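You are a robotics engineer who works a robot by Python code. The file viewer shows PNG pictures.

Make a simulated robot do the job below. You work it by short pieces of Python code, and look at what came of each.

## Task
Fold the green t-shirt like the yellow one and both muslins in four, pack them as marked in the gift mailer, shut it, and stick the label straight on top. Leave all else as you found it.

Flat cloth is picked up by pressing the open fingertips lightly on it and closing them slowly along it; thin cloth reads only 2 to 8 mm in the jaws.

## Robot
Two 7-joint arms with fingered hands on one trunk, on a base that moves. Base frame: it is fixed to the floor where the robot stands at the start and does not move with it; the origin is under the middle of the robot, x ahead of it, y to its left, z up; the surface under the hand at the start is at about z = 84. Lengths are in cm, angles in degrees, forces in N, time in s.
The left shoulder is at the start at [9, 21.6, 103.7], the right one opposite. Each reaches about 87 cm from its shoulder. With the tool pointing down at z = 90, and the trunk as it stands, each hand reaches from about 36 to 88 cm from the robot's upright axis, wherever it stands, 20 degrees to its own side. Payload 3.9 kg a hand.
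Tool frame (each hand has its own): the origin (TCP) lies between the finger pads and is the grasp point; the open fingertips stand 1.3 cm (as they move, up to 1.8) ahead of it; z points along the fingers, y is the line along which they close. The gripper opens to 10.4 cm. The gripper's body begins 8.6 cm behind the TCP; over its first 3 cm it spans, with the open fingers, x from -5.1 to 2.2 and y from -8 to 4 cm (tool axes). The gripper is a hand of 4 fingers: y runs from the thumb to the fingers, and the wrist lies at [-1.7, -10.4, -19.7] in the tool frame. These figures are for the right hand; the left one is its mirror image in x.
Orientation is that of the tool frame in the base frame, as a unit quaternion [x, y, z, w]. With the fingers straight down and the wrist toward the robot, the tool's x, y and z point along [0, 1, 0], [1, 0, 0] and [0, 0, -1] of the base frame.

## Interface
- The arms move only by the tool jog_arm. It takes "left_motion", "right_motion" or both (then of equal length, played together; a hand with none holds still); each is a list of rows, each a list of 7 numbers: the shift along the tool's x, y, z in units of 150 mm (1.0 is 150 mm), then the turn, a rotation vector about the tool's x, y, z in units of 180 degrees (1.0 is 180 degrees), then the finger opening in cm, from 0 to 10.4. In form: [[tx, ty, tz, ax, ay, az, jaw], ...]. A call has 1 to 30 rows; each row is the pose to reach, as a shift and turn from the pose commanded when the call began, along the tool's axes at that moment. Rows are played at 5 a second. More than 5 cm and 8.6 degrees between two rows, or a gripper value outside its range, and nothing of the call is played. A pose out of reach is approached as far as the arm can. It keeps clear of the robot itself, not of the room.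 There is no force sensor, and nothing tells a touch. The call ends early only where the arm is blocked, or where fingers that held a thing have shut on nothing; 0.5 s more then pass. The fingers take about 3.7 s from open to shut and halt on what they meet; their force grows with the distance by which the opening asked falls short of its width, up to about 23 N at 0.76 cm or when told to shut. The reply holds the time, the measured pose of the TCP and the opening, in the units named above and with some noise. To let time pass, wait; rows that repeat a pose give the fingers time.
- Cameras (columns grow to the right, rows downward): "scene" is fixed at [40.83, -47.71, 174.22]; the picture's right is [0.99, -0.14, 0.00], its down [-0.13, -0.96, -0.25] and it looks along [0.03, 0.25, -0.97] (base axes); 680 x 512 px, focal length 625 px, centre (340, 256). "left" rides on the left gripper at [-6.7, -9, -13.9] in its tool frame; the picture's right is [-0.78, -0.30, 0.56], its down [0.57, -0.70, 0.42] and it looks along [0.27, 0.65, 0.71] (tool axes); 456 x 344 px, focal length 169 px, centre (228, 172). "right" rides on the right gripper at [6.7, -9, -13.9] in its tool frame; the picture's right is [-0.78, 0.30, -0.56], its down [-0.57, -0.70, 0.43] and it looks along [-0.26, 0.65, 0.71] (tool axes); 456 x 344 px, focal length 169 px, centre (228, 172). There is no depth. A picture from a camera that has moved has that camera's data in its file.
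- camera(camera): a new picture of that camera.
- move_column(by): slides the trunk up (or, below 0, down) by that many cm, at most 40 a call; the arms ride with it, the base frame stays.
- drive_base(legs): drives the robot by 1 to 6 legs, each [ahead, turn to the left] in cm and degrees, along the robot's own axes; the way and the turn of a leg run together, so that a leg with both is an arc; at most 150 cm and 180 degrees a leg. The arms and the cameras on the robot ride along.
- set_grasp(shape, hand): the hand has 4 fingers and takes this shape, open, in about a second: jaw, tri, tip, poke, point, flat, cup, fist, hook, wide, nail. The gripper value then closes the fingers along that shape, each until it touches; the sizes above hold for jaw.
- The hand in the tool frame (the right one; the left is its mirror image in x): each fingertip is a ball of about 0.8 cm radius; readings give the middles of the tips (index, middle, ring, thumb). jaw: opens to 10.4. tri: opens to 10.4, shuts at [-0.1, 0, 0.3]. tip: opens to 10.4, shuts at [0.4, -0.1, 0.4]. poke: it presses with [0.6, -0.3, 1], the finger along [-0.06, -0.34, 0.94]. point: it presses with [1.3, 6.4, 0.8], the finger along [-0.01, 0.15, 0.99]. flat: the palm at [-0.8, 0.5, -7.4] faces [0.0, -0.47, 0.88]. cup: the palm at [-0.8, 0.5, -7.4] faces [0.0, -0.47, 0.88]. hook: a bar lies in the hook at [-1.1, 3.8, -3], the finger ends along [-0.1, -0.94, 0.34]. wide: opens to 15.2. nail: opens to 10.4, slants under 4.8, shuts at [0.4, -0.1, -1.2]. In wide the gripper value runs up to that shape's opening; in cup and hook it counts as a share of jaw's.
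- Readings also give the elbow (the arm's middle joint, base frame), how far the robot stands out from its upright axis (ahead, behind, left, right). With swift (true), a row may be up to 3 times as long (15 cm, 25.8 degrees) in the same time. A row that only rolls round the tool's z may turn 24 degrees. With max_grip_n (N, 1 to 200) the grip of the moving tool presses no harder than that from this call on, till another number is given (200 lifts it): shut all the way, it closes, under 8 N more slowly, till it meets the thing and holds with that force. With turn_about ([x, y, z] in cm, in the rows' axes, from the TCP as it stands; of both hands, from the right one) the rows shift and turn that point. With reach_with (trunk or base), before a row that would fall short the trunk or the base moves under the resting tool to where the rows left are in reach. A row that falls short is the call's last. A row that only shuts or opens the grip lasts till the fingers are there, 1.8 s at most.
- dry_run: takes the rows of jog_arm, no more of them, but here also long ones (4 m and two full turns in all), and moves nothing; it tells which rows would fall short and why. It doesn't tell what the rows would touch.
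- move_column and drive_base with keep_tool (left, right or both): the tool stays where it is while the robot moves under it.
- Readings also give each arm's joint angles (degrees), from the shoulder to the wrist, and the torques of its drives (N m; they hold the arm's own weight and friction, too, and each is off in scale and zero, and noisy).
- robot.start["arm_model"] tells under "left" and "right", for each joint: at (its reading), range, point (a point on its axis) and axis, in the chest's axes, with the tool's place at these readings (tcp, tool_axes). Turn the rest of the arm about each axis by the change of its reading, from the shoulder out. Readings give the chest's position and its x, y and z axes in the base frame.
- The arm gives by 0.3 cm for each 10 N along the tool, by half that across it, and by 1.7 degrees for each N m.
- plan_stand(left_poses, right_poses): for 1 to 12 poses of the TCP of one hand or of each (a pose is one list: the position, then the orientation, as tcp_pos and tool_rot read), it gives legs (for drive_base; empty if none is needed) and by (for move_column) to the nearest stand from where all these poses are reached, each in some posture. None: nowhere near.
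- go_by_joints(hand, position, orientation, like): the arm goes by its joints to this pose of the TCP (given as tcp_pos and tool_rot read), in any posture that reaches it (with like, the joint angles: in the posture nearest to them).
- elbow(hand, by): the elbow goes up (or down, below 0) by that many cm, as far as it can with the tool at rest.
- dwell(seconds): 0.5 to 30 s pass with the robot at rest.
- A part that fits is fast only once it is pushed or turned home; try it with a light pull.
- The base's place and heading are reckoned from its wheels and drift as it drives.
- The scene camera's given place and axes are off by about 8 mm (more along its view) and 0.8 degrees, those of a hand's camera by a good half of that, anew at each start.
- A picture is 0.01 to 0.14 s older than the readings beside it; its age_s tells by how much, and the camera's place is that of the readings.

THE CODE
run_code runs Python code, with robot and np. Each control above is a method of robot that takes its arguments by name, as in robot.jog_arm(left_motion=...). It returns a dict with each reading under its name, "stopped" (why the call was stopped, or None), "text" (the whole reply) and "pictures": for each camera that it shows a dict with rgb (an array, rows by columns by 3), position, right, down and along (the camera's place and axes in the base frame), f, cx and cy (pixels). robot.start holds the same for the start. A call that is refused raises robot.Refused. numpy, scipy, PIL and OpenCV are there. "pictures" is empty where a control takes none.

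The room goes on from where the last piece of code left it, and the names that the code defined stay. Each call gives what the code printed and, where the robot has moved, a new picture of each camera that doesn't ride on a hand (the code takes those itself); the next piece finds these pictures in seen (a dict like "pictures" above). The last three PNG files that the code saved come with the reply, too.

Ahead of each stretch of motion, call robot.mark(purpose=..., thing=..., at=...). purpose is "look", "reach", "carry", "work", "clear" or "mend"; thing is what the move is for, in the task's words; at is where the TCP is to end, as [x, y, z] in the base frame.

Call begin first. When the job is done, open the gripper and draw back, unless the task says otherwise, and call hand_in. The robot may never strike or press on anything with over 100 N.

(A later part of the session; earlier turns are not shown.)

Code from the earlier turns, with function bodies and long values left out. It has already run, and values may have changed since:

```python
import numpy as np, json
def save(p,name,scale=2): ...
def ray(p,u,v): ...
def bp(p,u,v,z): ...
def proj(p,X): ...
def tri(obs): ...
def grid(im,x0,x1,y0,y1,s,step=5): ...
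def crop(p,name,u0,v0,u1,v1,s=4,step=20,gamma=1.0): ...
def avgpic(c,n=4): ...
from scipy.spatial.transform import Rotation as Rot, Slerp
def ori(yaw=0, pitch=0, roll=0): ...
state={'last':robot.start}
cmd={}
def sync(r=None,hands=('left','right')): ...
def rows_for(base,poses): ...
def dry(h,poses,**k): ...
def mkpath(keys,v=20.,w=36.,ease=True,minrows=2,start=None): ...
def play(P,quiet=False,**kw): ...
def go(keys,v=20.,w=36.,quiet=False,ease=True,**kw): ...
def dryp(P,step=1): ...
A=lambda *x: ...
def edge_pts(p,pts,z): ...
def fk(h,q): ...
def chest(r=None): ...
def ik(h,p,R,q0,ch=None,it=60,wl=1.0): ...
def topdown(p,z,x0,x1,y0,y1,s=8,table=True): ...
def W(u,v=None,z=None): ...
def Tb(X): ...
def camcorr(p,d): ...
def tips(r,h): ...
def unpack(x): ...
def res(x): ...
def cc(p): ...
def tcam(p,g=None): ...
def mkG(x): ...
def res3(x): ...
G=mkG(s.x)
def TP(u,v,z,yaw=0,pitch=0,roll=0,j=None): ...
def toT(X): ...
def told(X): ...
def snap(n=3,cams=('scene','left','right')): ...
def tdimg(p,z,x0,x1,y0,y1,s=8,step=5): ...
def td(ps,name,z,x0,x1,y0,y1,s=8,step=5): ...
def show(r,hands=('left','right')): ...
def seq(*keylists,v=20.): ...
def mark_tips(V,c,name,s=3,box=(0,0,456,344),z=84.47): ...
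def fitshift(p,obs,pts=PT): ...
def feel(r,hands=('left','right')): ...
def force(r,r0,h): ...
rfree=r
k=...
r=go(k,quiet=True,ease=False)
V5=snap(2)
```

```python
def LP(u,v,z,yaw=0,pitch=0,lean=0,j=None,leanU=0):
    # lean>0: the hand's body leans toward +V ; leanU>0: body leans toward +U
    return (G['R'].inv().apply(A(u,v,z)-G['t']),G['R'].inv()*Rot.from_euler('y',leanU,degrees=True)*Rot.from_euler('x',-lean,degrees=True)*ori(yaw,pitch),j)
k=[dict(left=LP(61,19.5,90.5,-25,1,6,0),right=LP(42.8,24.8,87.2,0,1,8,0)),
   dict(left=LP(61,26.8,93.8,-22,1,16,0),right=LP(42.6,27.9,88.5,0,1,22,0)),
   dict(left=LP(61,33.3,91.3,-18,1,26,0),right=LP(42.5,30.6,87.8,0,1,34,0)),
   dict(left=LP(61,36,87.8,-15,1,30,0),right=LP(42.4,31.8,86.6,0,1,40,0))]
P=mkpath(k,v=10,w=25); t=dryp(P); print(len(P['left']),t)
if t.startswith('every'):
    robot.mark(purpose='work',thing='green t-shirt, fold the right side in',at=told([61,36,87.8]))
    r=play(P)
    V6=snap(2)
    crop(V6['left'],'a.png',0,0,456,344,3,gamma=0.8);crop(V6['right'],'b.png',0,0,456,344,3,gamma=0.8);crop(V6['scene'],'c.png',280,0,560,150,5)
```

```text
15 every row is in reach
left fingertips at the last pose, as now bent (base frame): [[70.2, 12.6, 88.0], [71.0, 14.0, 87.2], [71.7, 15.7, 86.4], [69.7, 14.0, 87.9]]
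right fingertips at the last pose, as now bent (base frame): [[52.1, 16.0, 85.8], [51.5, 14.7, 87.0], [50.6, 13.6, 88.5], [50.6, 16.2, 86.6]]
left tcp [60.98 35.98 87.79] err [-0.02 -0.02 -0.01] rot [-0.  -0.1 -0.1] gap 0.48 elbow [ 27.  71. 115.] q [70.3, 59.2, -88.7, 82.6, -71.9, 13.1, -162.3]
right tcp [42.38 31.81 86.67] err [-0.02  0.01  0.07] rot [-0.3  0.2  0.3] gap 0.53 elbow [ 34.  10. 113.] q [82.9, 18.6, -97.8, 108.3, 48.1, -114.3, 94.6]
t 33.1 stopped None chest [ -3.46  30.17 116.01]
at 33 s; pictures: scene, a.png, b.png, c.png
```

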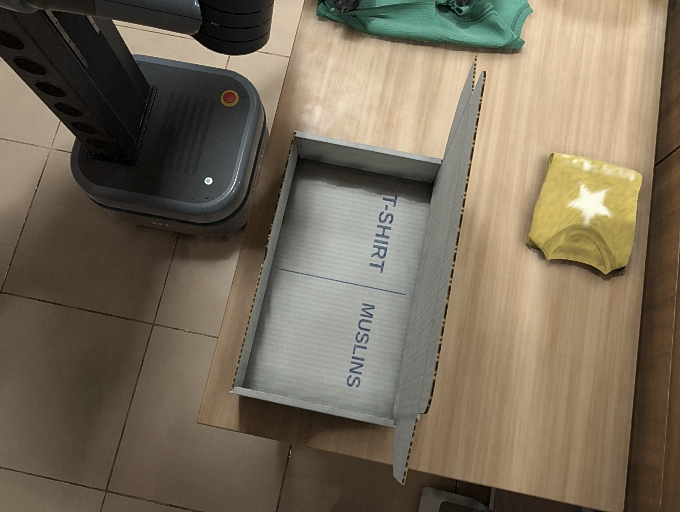

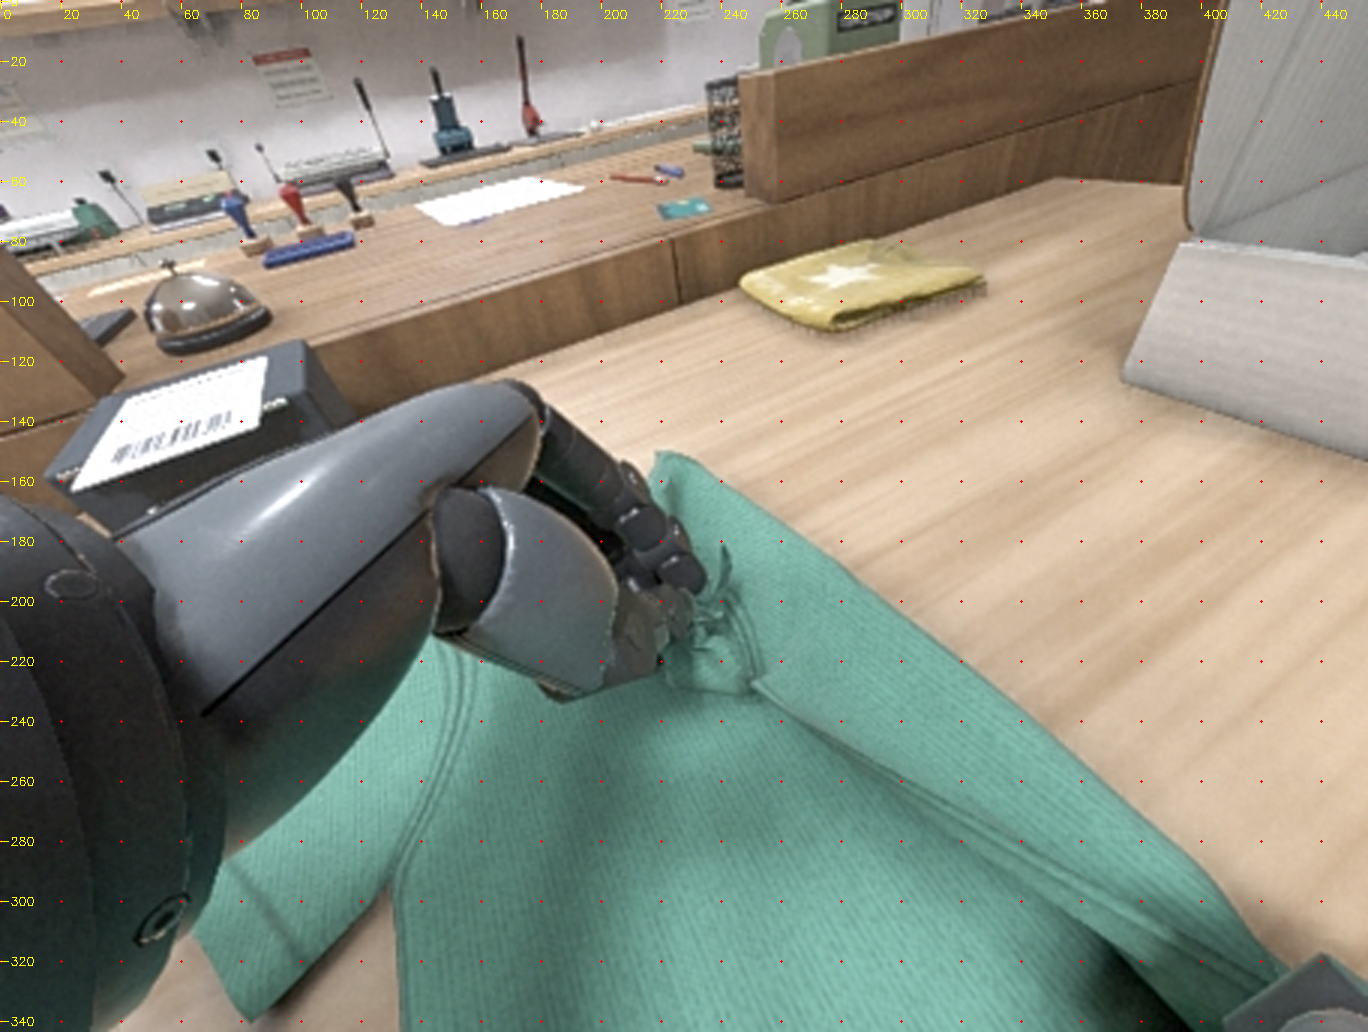

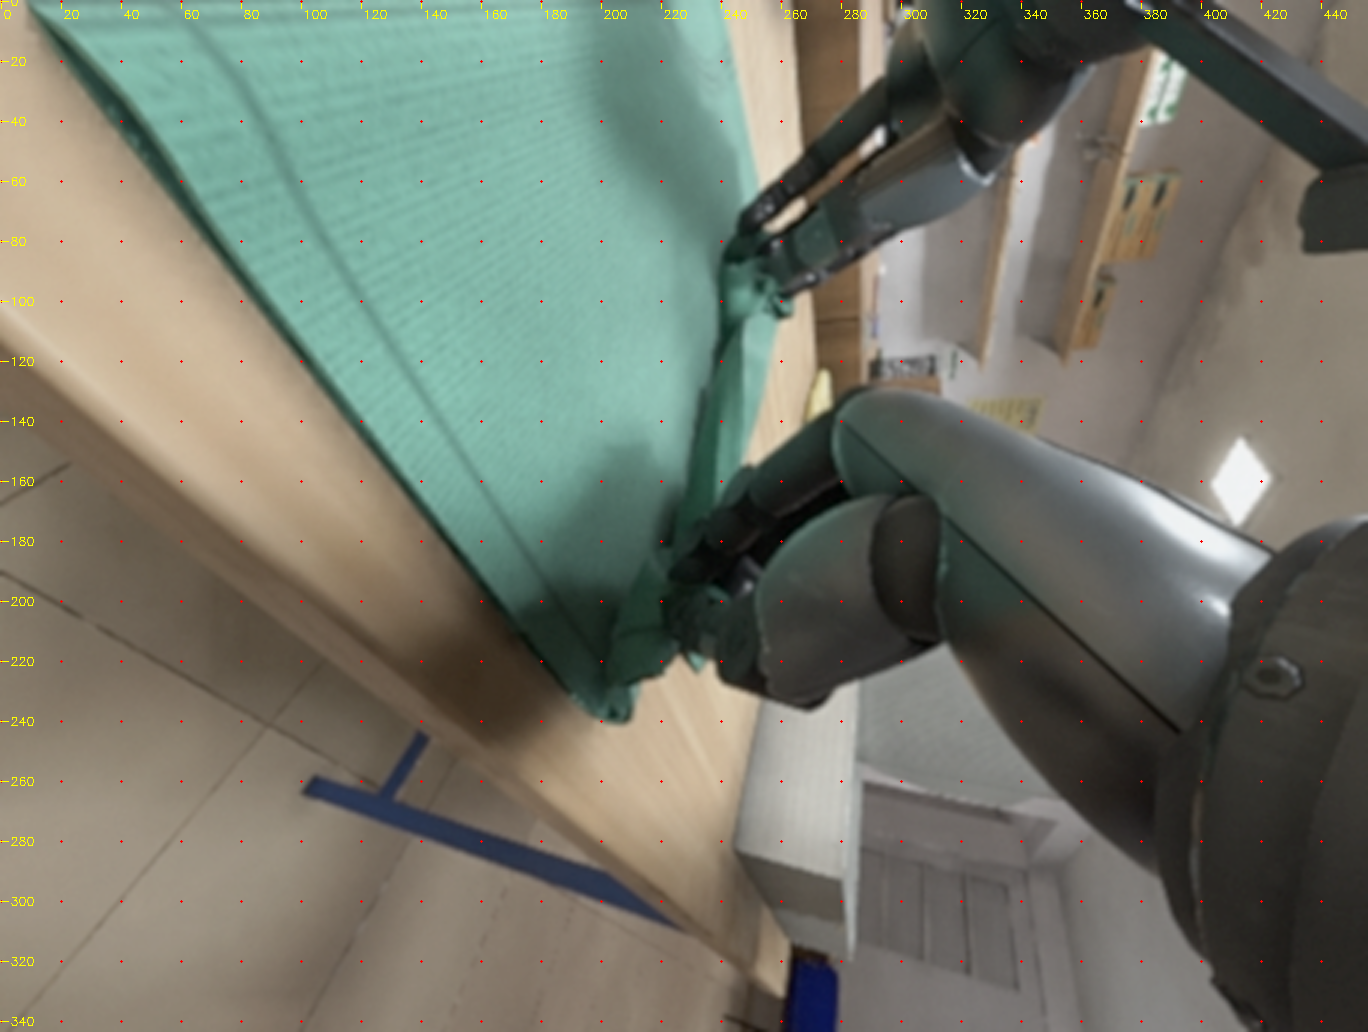

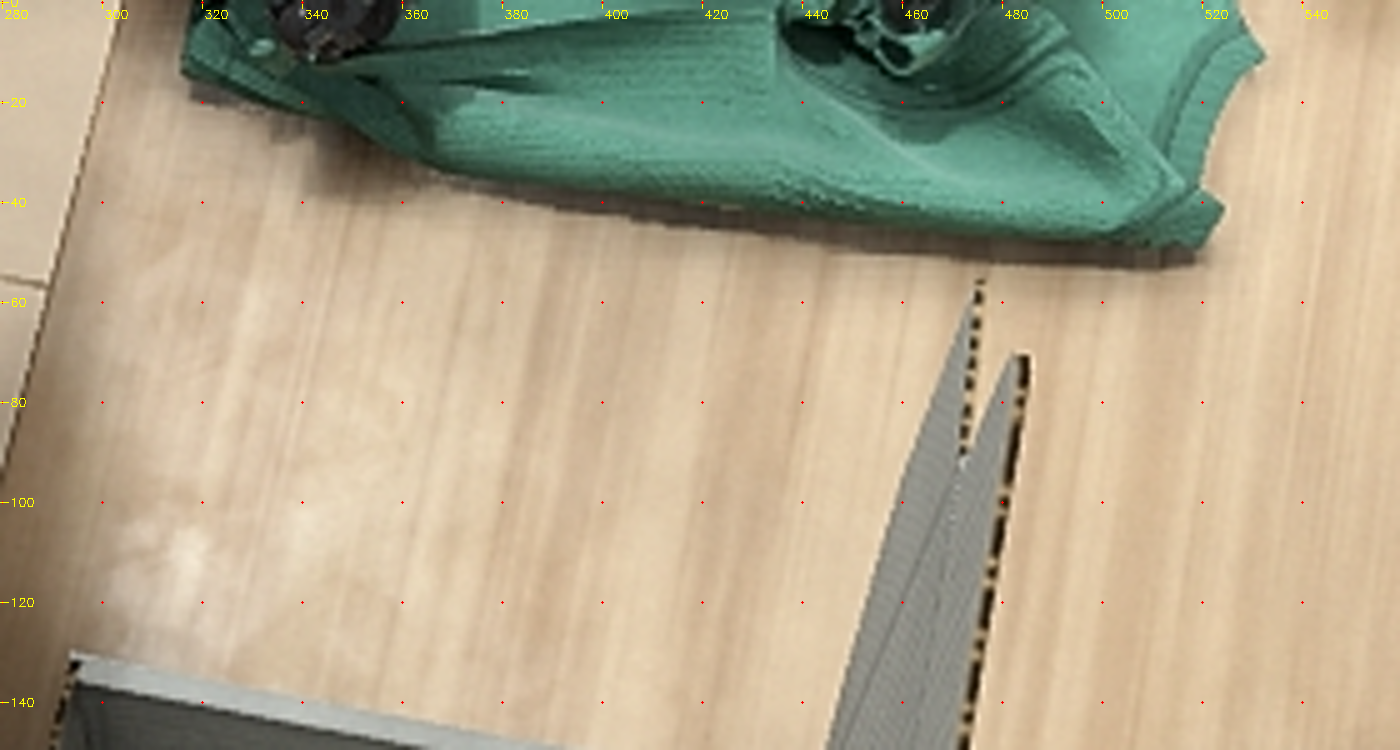

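```python
td([V6['scene'],V6['left']],'a.png',85,32,82,15,62,14)
```

```text
at 33 s; pictures: a.png
```

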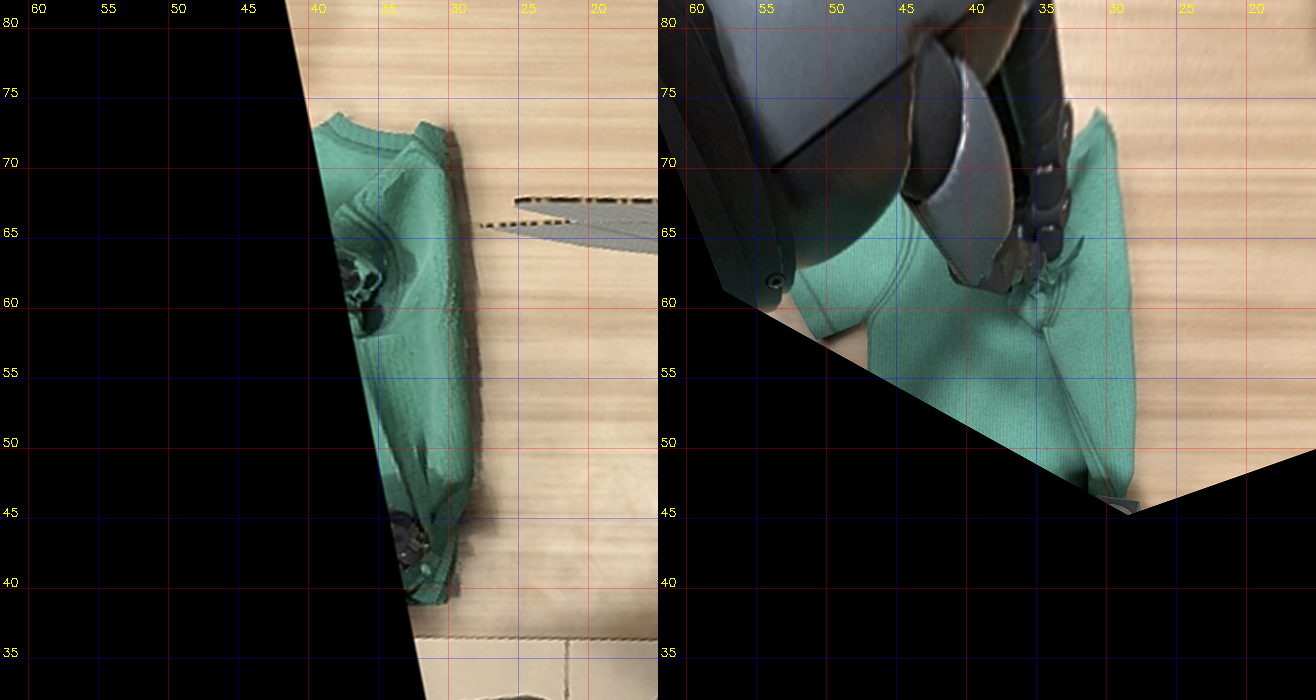

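```python
for lean,yaw in [(70,-10),(70,0),(60,-10),(70,10)]:
    k=[dict(left=LP(61.5,33,89.3,yaw,1,lean,0),right=LP(42.0,29.8,86.6,0,1,40,0))]
    P=mkpath(k,v=8,w=25); t=dryp(P); 
    q,e,pts=ik('left',*P['left'][-1][:2],state['last']['left_joint angles'])
    print(lean,yaw,len(P['left']),t.split('\n')[0],q.round(0),toT(pts[3:]).round(0).tolist())
```

```text
70 -10 10 left hand would fall short: row 5, 6, 7, 8, 9, 10 (row 5: joint 7 at its end (1 is at the shoulder); short by 0.5 cm and 6.0 degrees; another posture of the arm reaches the last pose; with reach_with the robot looks for a place from which the rows are in reach) [  21.   11.   -5.   69.  -90.   46. -171.] [[17.0, 57.0, 91.0], [28.0, 57.0, 88.0], [51.0, 53.0, 93.0], [54.0, 48.0, 92.0]]
70 0 11 left hand would fall short: row 10, 11 (row 10: joint 7 at its end (1 is at the shoulder); short by 0.5 cm and 3.0 degrees; another posture of the arm reaches the last pose; with reach_with the robot looks for a place from which the rows are in reach) [  22.   20.  -14.   72.  -90.   40. -171.] [[18.0, 61.0, 92.0], [29.0, 60.0, 89.0], [51.0, 52.0, 94.0], [54.0, 48.0, 93.0]]
60 -10 8 left hand would fall short: row 5, 6, 7, 8 (row 5: joint 7 at its end (1 is at the shoulder); short by 0.5 cm and 3.0 degrees; another posture of the arm reaches the last pose; with reach_with the robot looks for a place from which the rows are in reach) [  25.   25.  -19.   74.  -90.   38. -171.] [[19.0, 63.0, 93.0], [30.0, 61.0, 91.0], [51.0, 52.0, 96.0], [54.0, 48.0, 95.0]]
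70 10 12 every row is in reach [  39.   47.  -56.   78.  -51.   15. -167.] [[22.0, 70.0, 102.0], [32.0, 67.0, 97.0], [51.0, 51.0, 96.0], [54.0, 47.0, 94.0]]
at 33 s; pictures: scene
```

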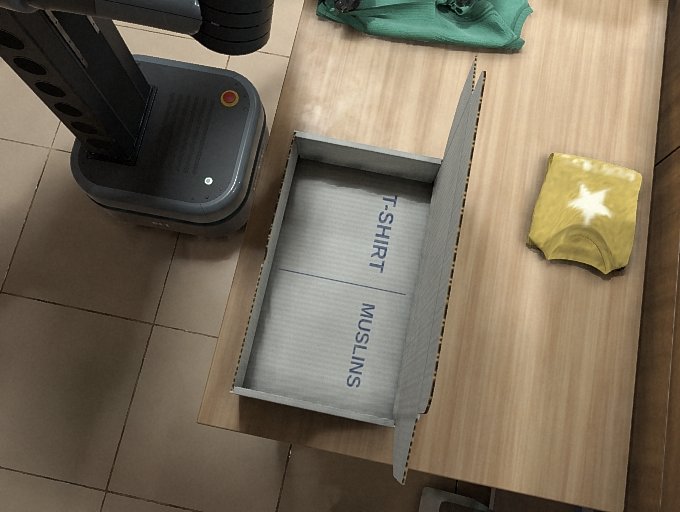

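```python
k=[dict(left=LP(61.5,33,89.2,10,1,66,0),right=LP(42.0,29.6,86.6,0,1,40,0))]
P=mkpath(k,v=8,w=28); t=dryp(P); print(t)
if t.startswith('every'):
    robot.mark(purpose='work',thing='green t-shirt, lay the right side down',at=told([61.5,33,89.2]))
    r=play(P)
    V7=snap(2)
    crop(V7['left'],'a.png',0,0,456,344,3,gamma=0.8);crop(V7['right'],'b.png',0,0,456,344,3,gamma=0.8);td([V7['scene'],V7['left']],'c.png',85,32,82,15,62,14)
```

```text
every row is in reach
left fingertips at the last pose, as now bent (base frame): [[70.2, 9.9, 89.6], [69.9, 10.9, 88.0], [69.6, 12.0, 86.4], [69.2, 11.0, 89.3]]
right fingertips at the last pose, as now bent (base frame): [[51.0, 14.1, 85.8], [50.5, 12.7, 87.0], [49.4, 11.8, 88.6], [49.4, 14.2, 86.6]]
left tcp [61.44 33.06 89.16] err [-0.06  0.06 -0.04] rot [-0.3  0.1  0.3] gap 0.27 elbow [ 23.  71. 104.] q [42.4, 49.6, -59.8, 79.0, -57.1, 14.1, -159.7]
right tcp [42.01 29.6  86.59] err [ 0.01  0.   -0.01] rot [-0.   0.1  0. ] gap 0.53 elbow [ 35.  11. 121.] q [97.6, 20.1, -108.7, 113.7, 60.6, -102.7, 104.0]
t 35.8 stopped None chest [ -3.44  30.2  116.42]
at 36 s; pictures: scene, a.png, b.png, c.png
```

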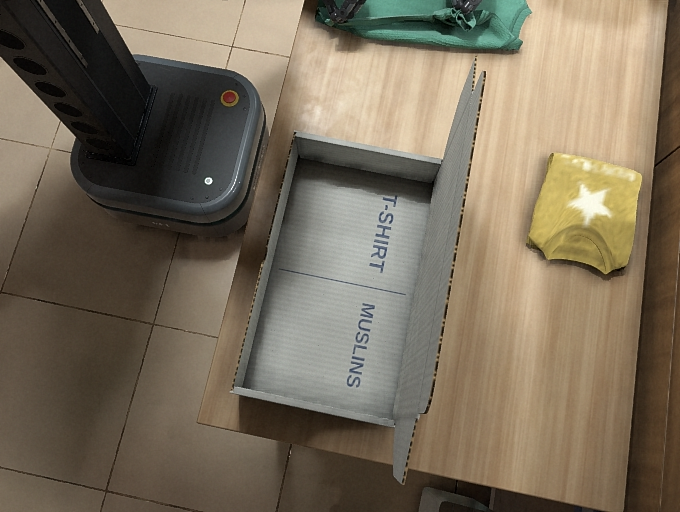

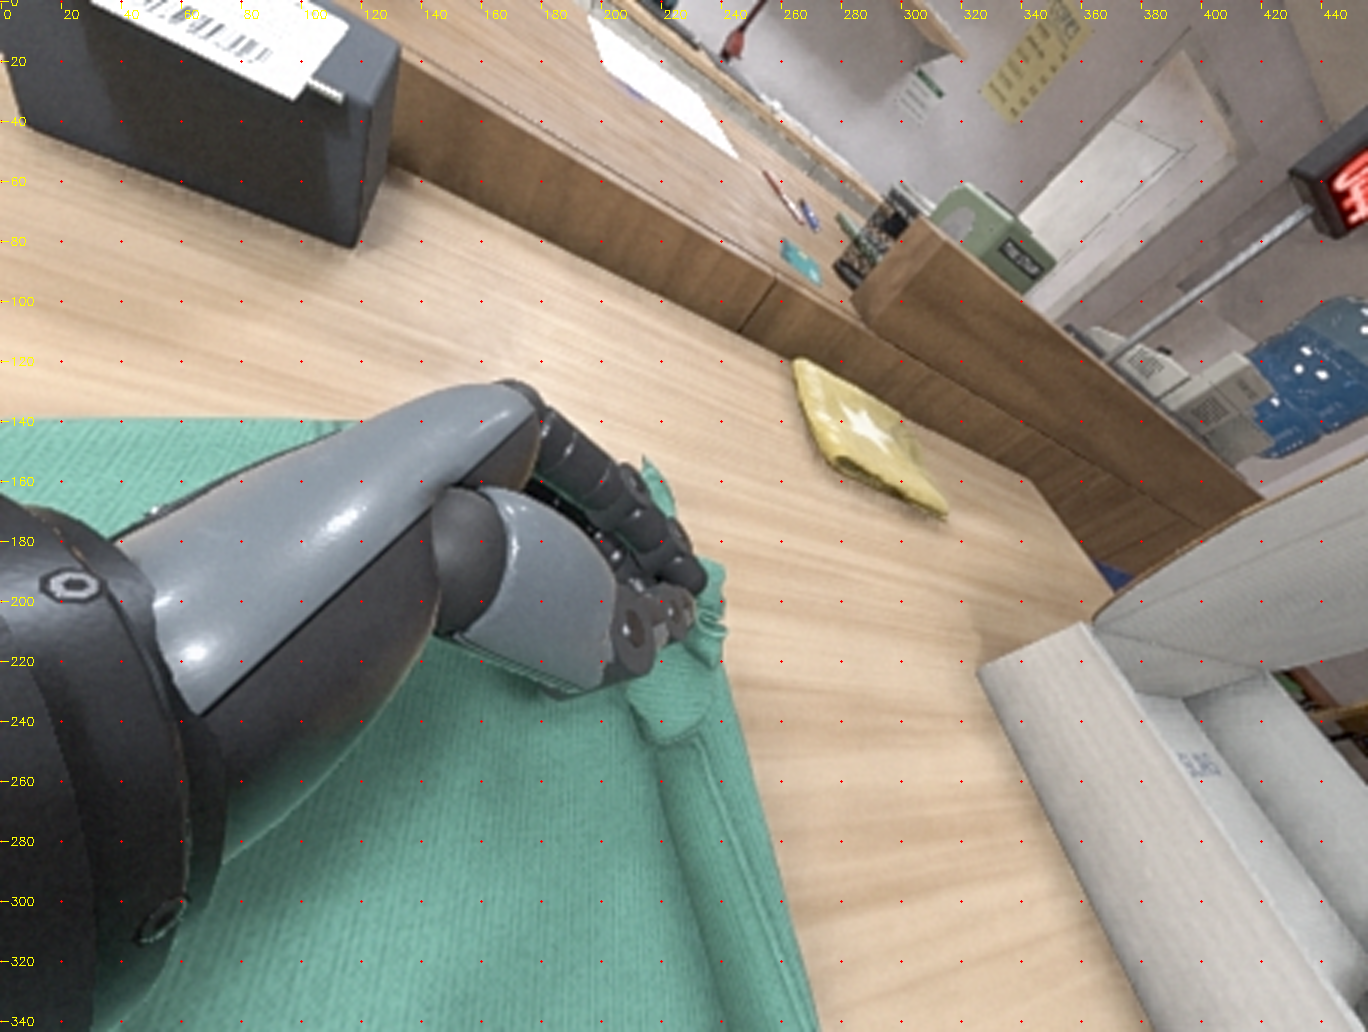

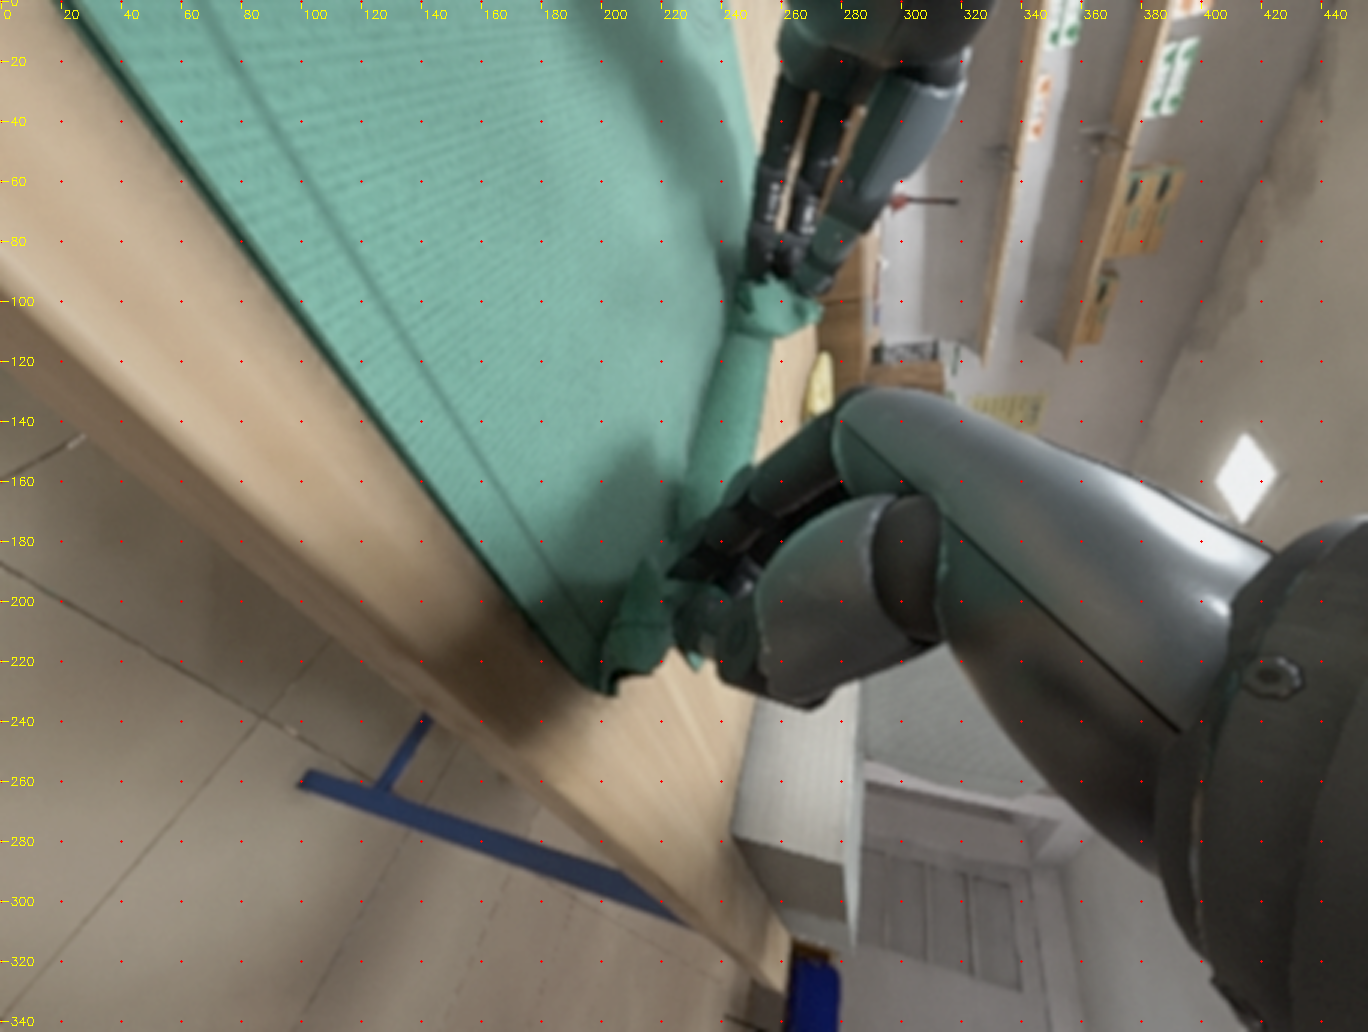

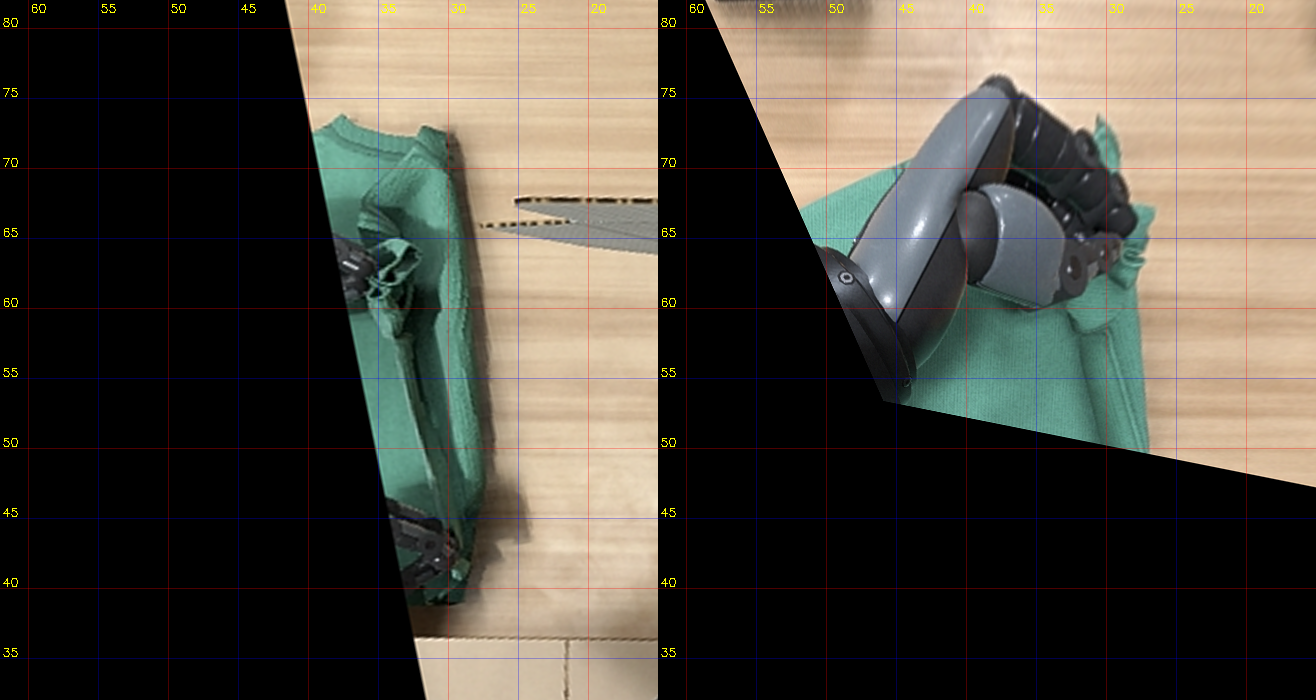

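```python
k=[dict(left=LP(62.8,29.5,93.0,5,1,50,0),right=LP(42.6,28,87.8,0,1,32,0)),
   dict(left=LP(63.3,23.8,92.6,0,1,38,0),right=LP(42.8,25.8,87.6,0,1,22,0))]
P=mkpath(k,v=9,w=25); t=dryp(P); print(t)
if t.startswith('every'):
    robot.mark(purpose='mend',thing='green t-shirt, right fold line',at=told([63.3,23.8,92.6]))
    r=play(P)
    V8=snap(2)
    crop(V8['left'],'a.png',0,0,456,344,3,gamma=0.8);crop(V8['scene'],'b.png',280,0,560,150,5);td([V8['scene'],V8['left']],'c.png',84.6,32,82,15,62,14)
```

```text
every row is in reach
left fingertips at the last pose, as now bent (base frame): [[68.6, 0.4, 92.8], [68.9, 1.9, 91.6], [69.0, 3.7, 90.7], [67.9, 1.7, 92.6]]
right fingertips at the last pose, as now bent (base frame): [[50.5, 10.4, 87.0], [50.0, 8.8, 87.7], [48.8, 7.5, 88.7], [48.9, 10.4, 87.6]]
left tcp [63.31 23.79 92.58] err [ 0.01 -0.01 -0.02] rot [-0.  -0.  -0.1] gap 0.27 elbow [ 33.  61. 121.] q [92.5, 42.0, -102.7, 74.7, -92.5, 16.2, -104.6]
right tcp [42.8  25.83 87.63] err [0.   0.03 0.03] rot [-0.   0.1  0. ] gap 0.53 elbow [ 33.   1. 124.] q [99.3, 40.5, -111.8, 129.4, 49.9, -87.4, 111.1]
t 38.3 stopped None chest [ -3.43  30.16 116.16]
at 38 s; pictures: scene, a.png, b.png, c.png
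```

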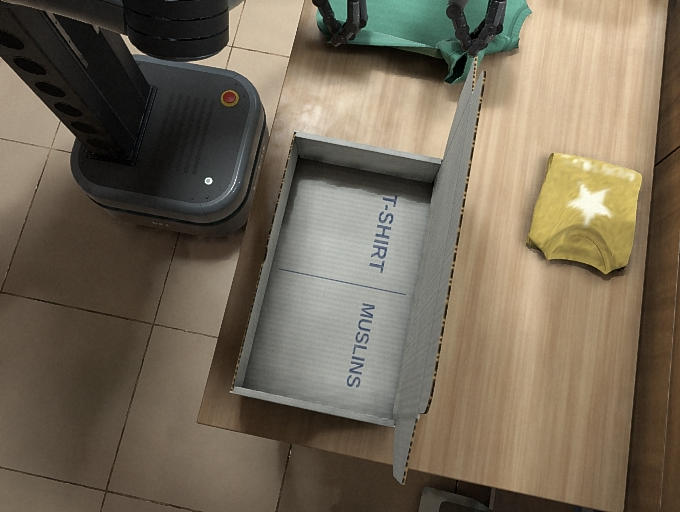

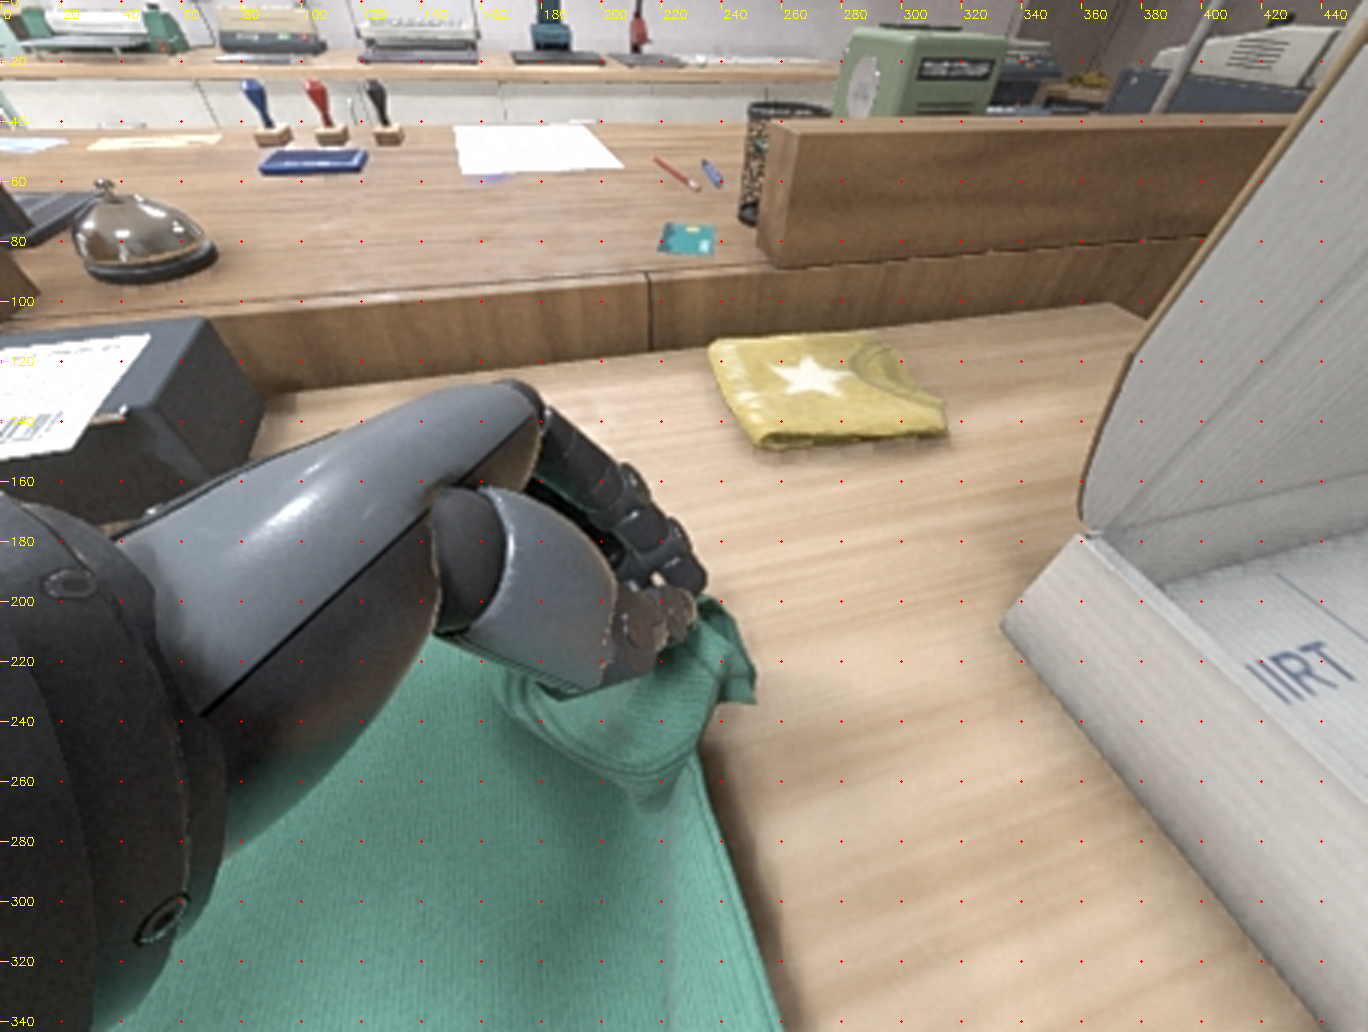

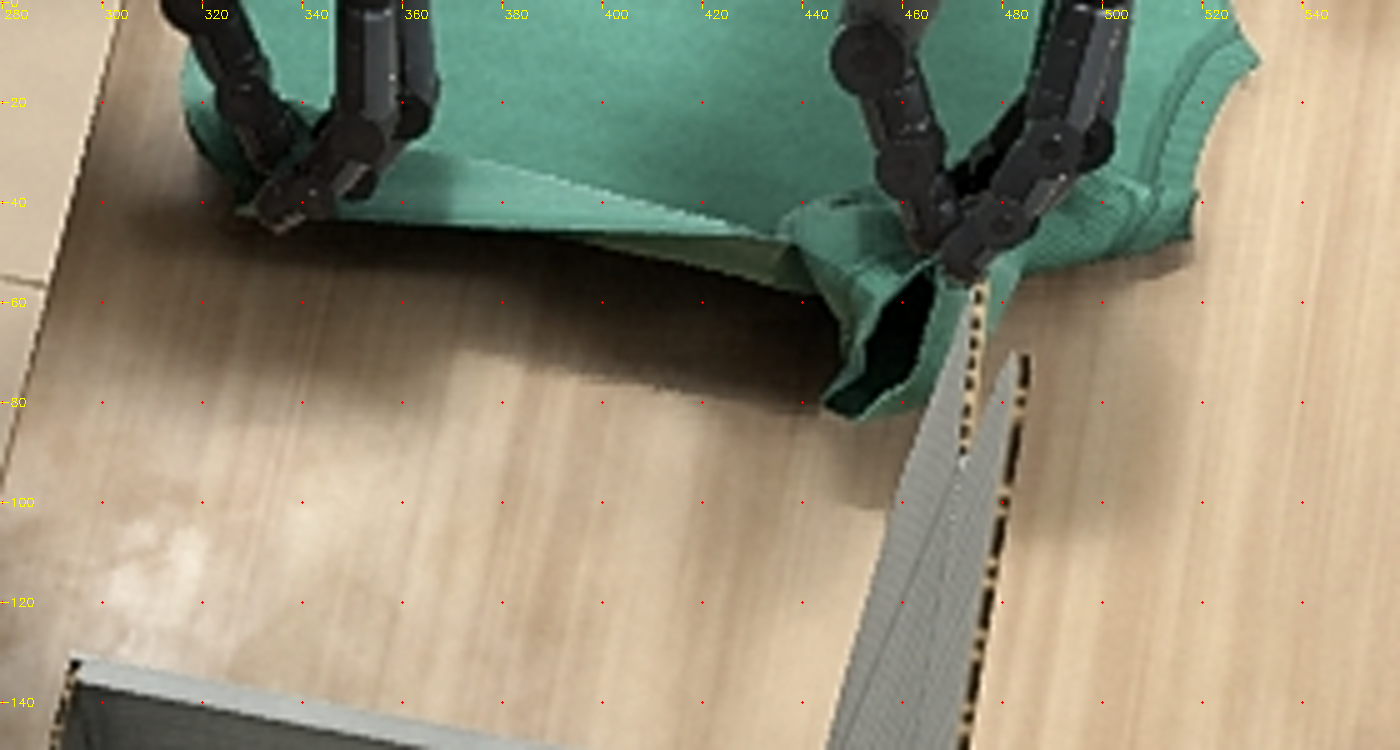

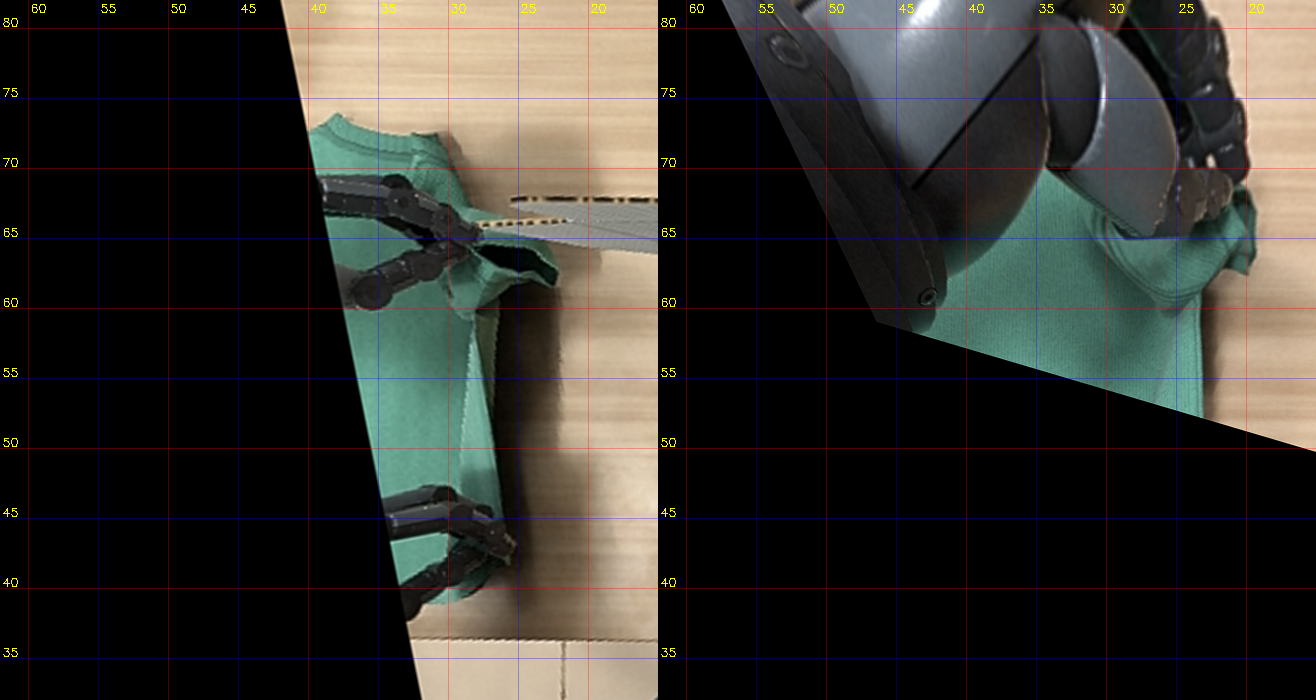

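```python
k=[dict(left=LP(62.8,19.5,89.5,-10,1,18,0),right=LP(42.6,24.4,86.6,0,1,10,0)),
   dict(left=LP(62.0,16.2,85.9,-22,1,0,0),right=LP(42.2,23.3,85.4,0,1,0,0))]
P=mkpath(k,v=9,w=28); t=dryp(P); print(t)
if t.startswith('every'):
    robot.mark(purpose='mend',thing='green t-shirt, free the collar',at=told([62,16.2,85.9]))
    r=play(P)
    V8=snap(2)
    crop(V8['left'],'a.png',0,0,456,344,3,gamma=0.8);crop(V8['right'],'b.png',0,0,456,344,3,gamma=0.8);td([V8['scene'],V8['right']],'c.png',84.6,32,82,10,60,14)
```

```text
every row is in reach
left fingertips at the last pose, as now bent (base frame): [[64.4, -6.5, 85.5], [65.5, -4.9, 85.6], [66.4, -3.1, 85.8], [64.2, -5.0, 86.0]]
right fingertips at the last pose, as now bent (base frame): [[49.2, 8.5, 85.0], [48.6, 6.7, 85.0], [47.3, 5.1, 85.4], [47.5, 8.2, 85.4]]
left tcp [62.04 16.29 85.93] err [0.04 0.09 0.03] rot [-0.1 -0.3 -0.1] gap 0.26 elbow [ 34.  47. 119.] q [96.1, 14.2, -105.1, 50.9, -91.6, 36.9, -135.6]
right tcp [42.23 23.36 85.44] err [0.03 0.06 0.04] rot [-0.2 -0.1  0.1] gap 0.53 elbow [ 29.  -9. 122.] q [90.4, 60.0, -117.4, 137.3, 25.8, -68.4, 119.8]
t 40.8 stopped None chest [ -3.44  30.21 116.11]
at 41 s; pictures: scene, a.png, b.png, c.png
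```

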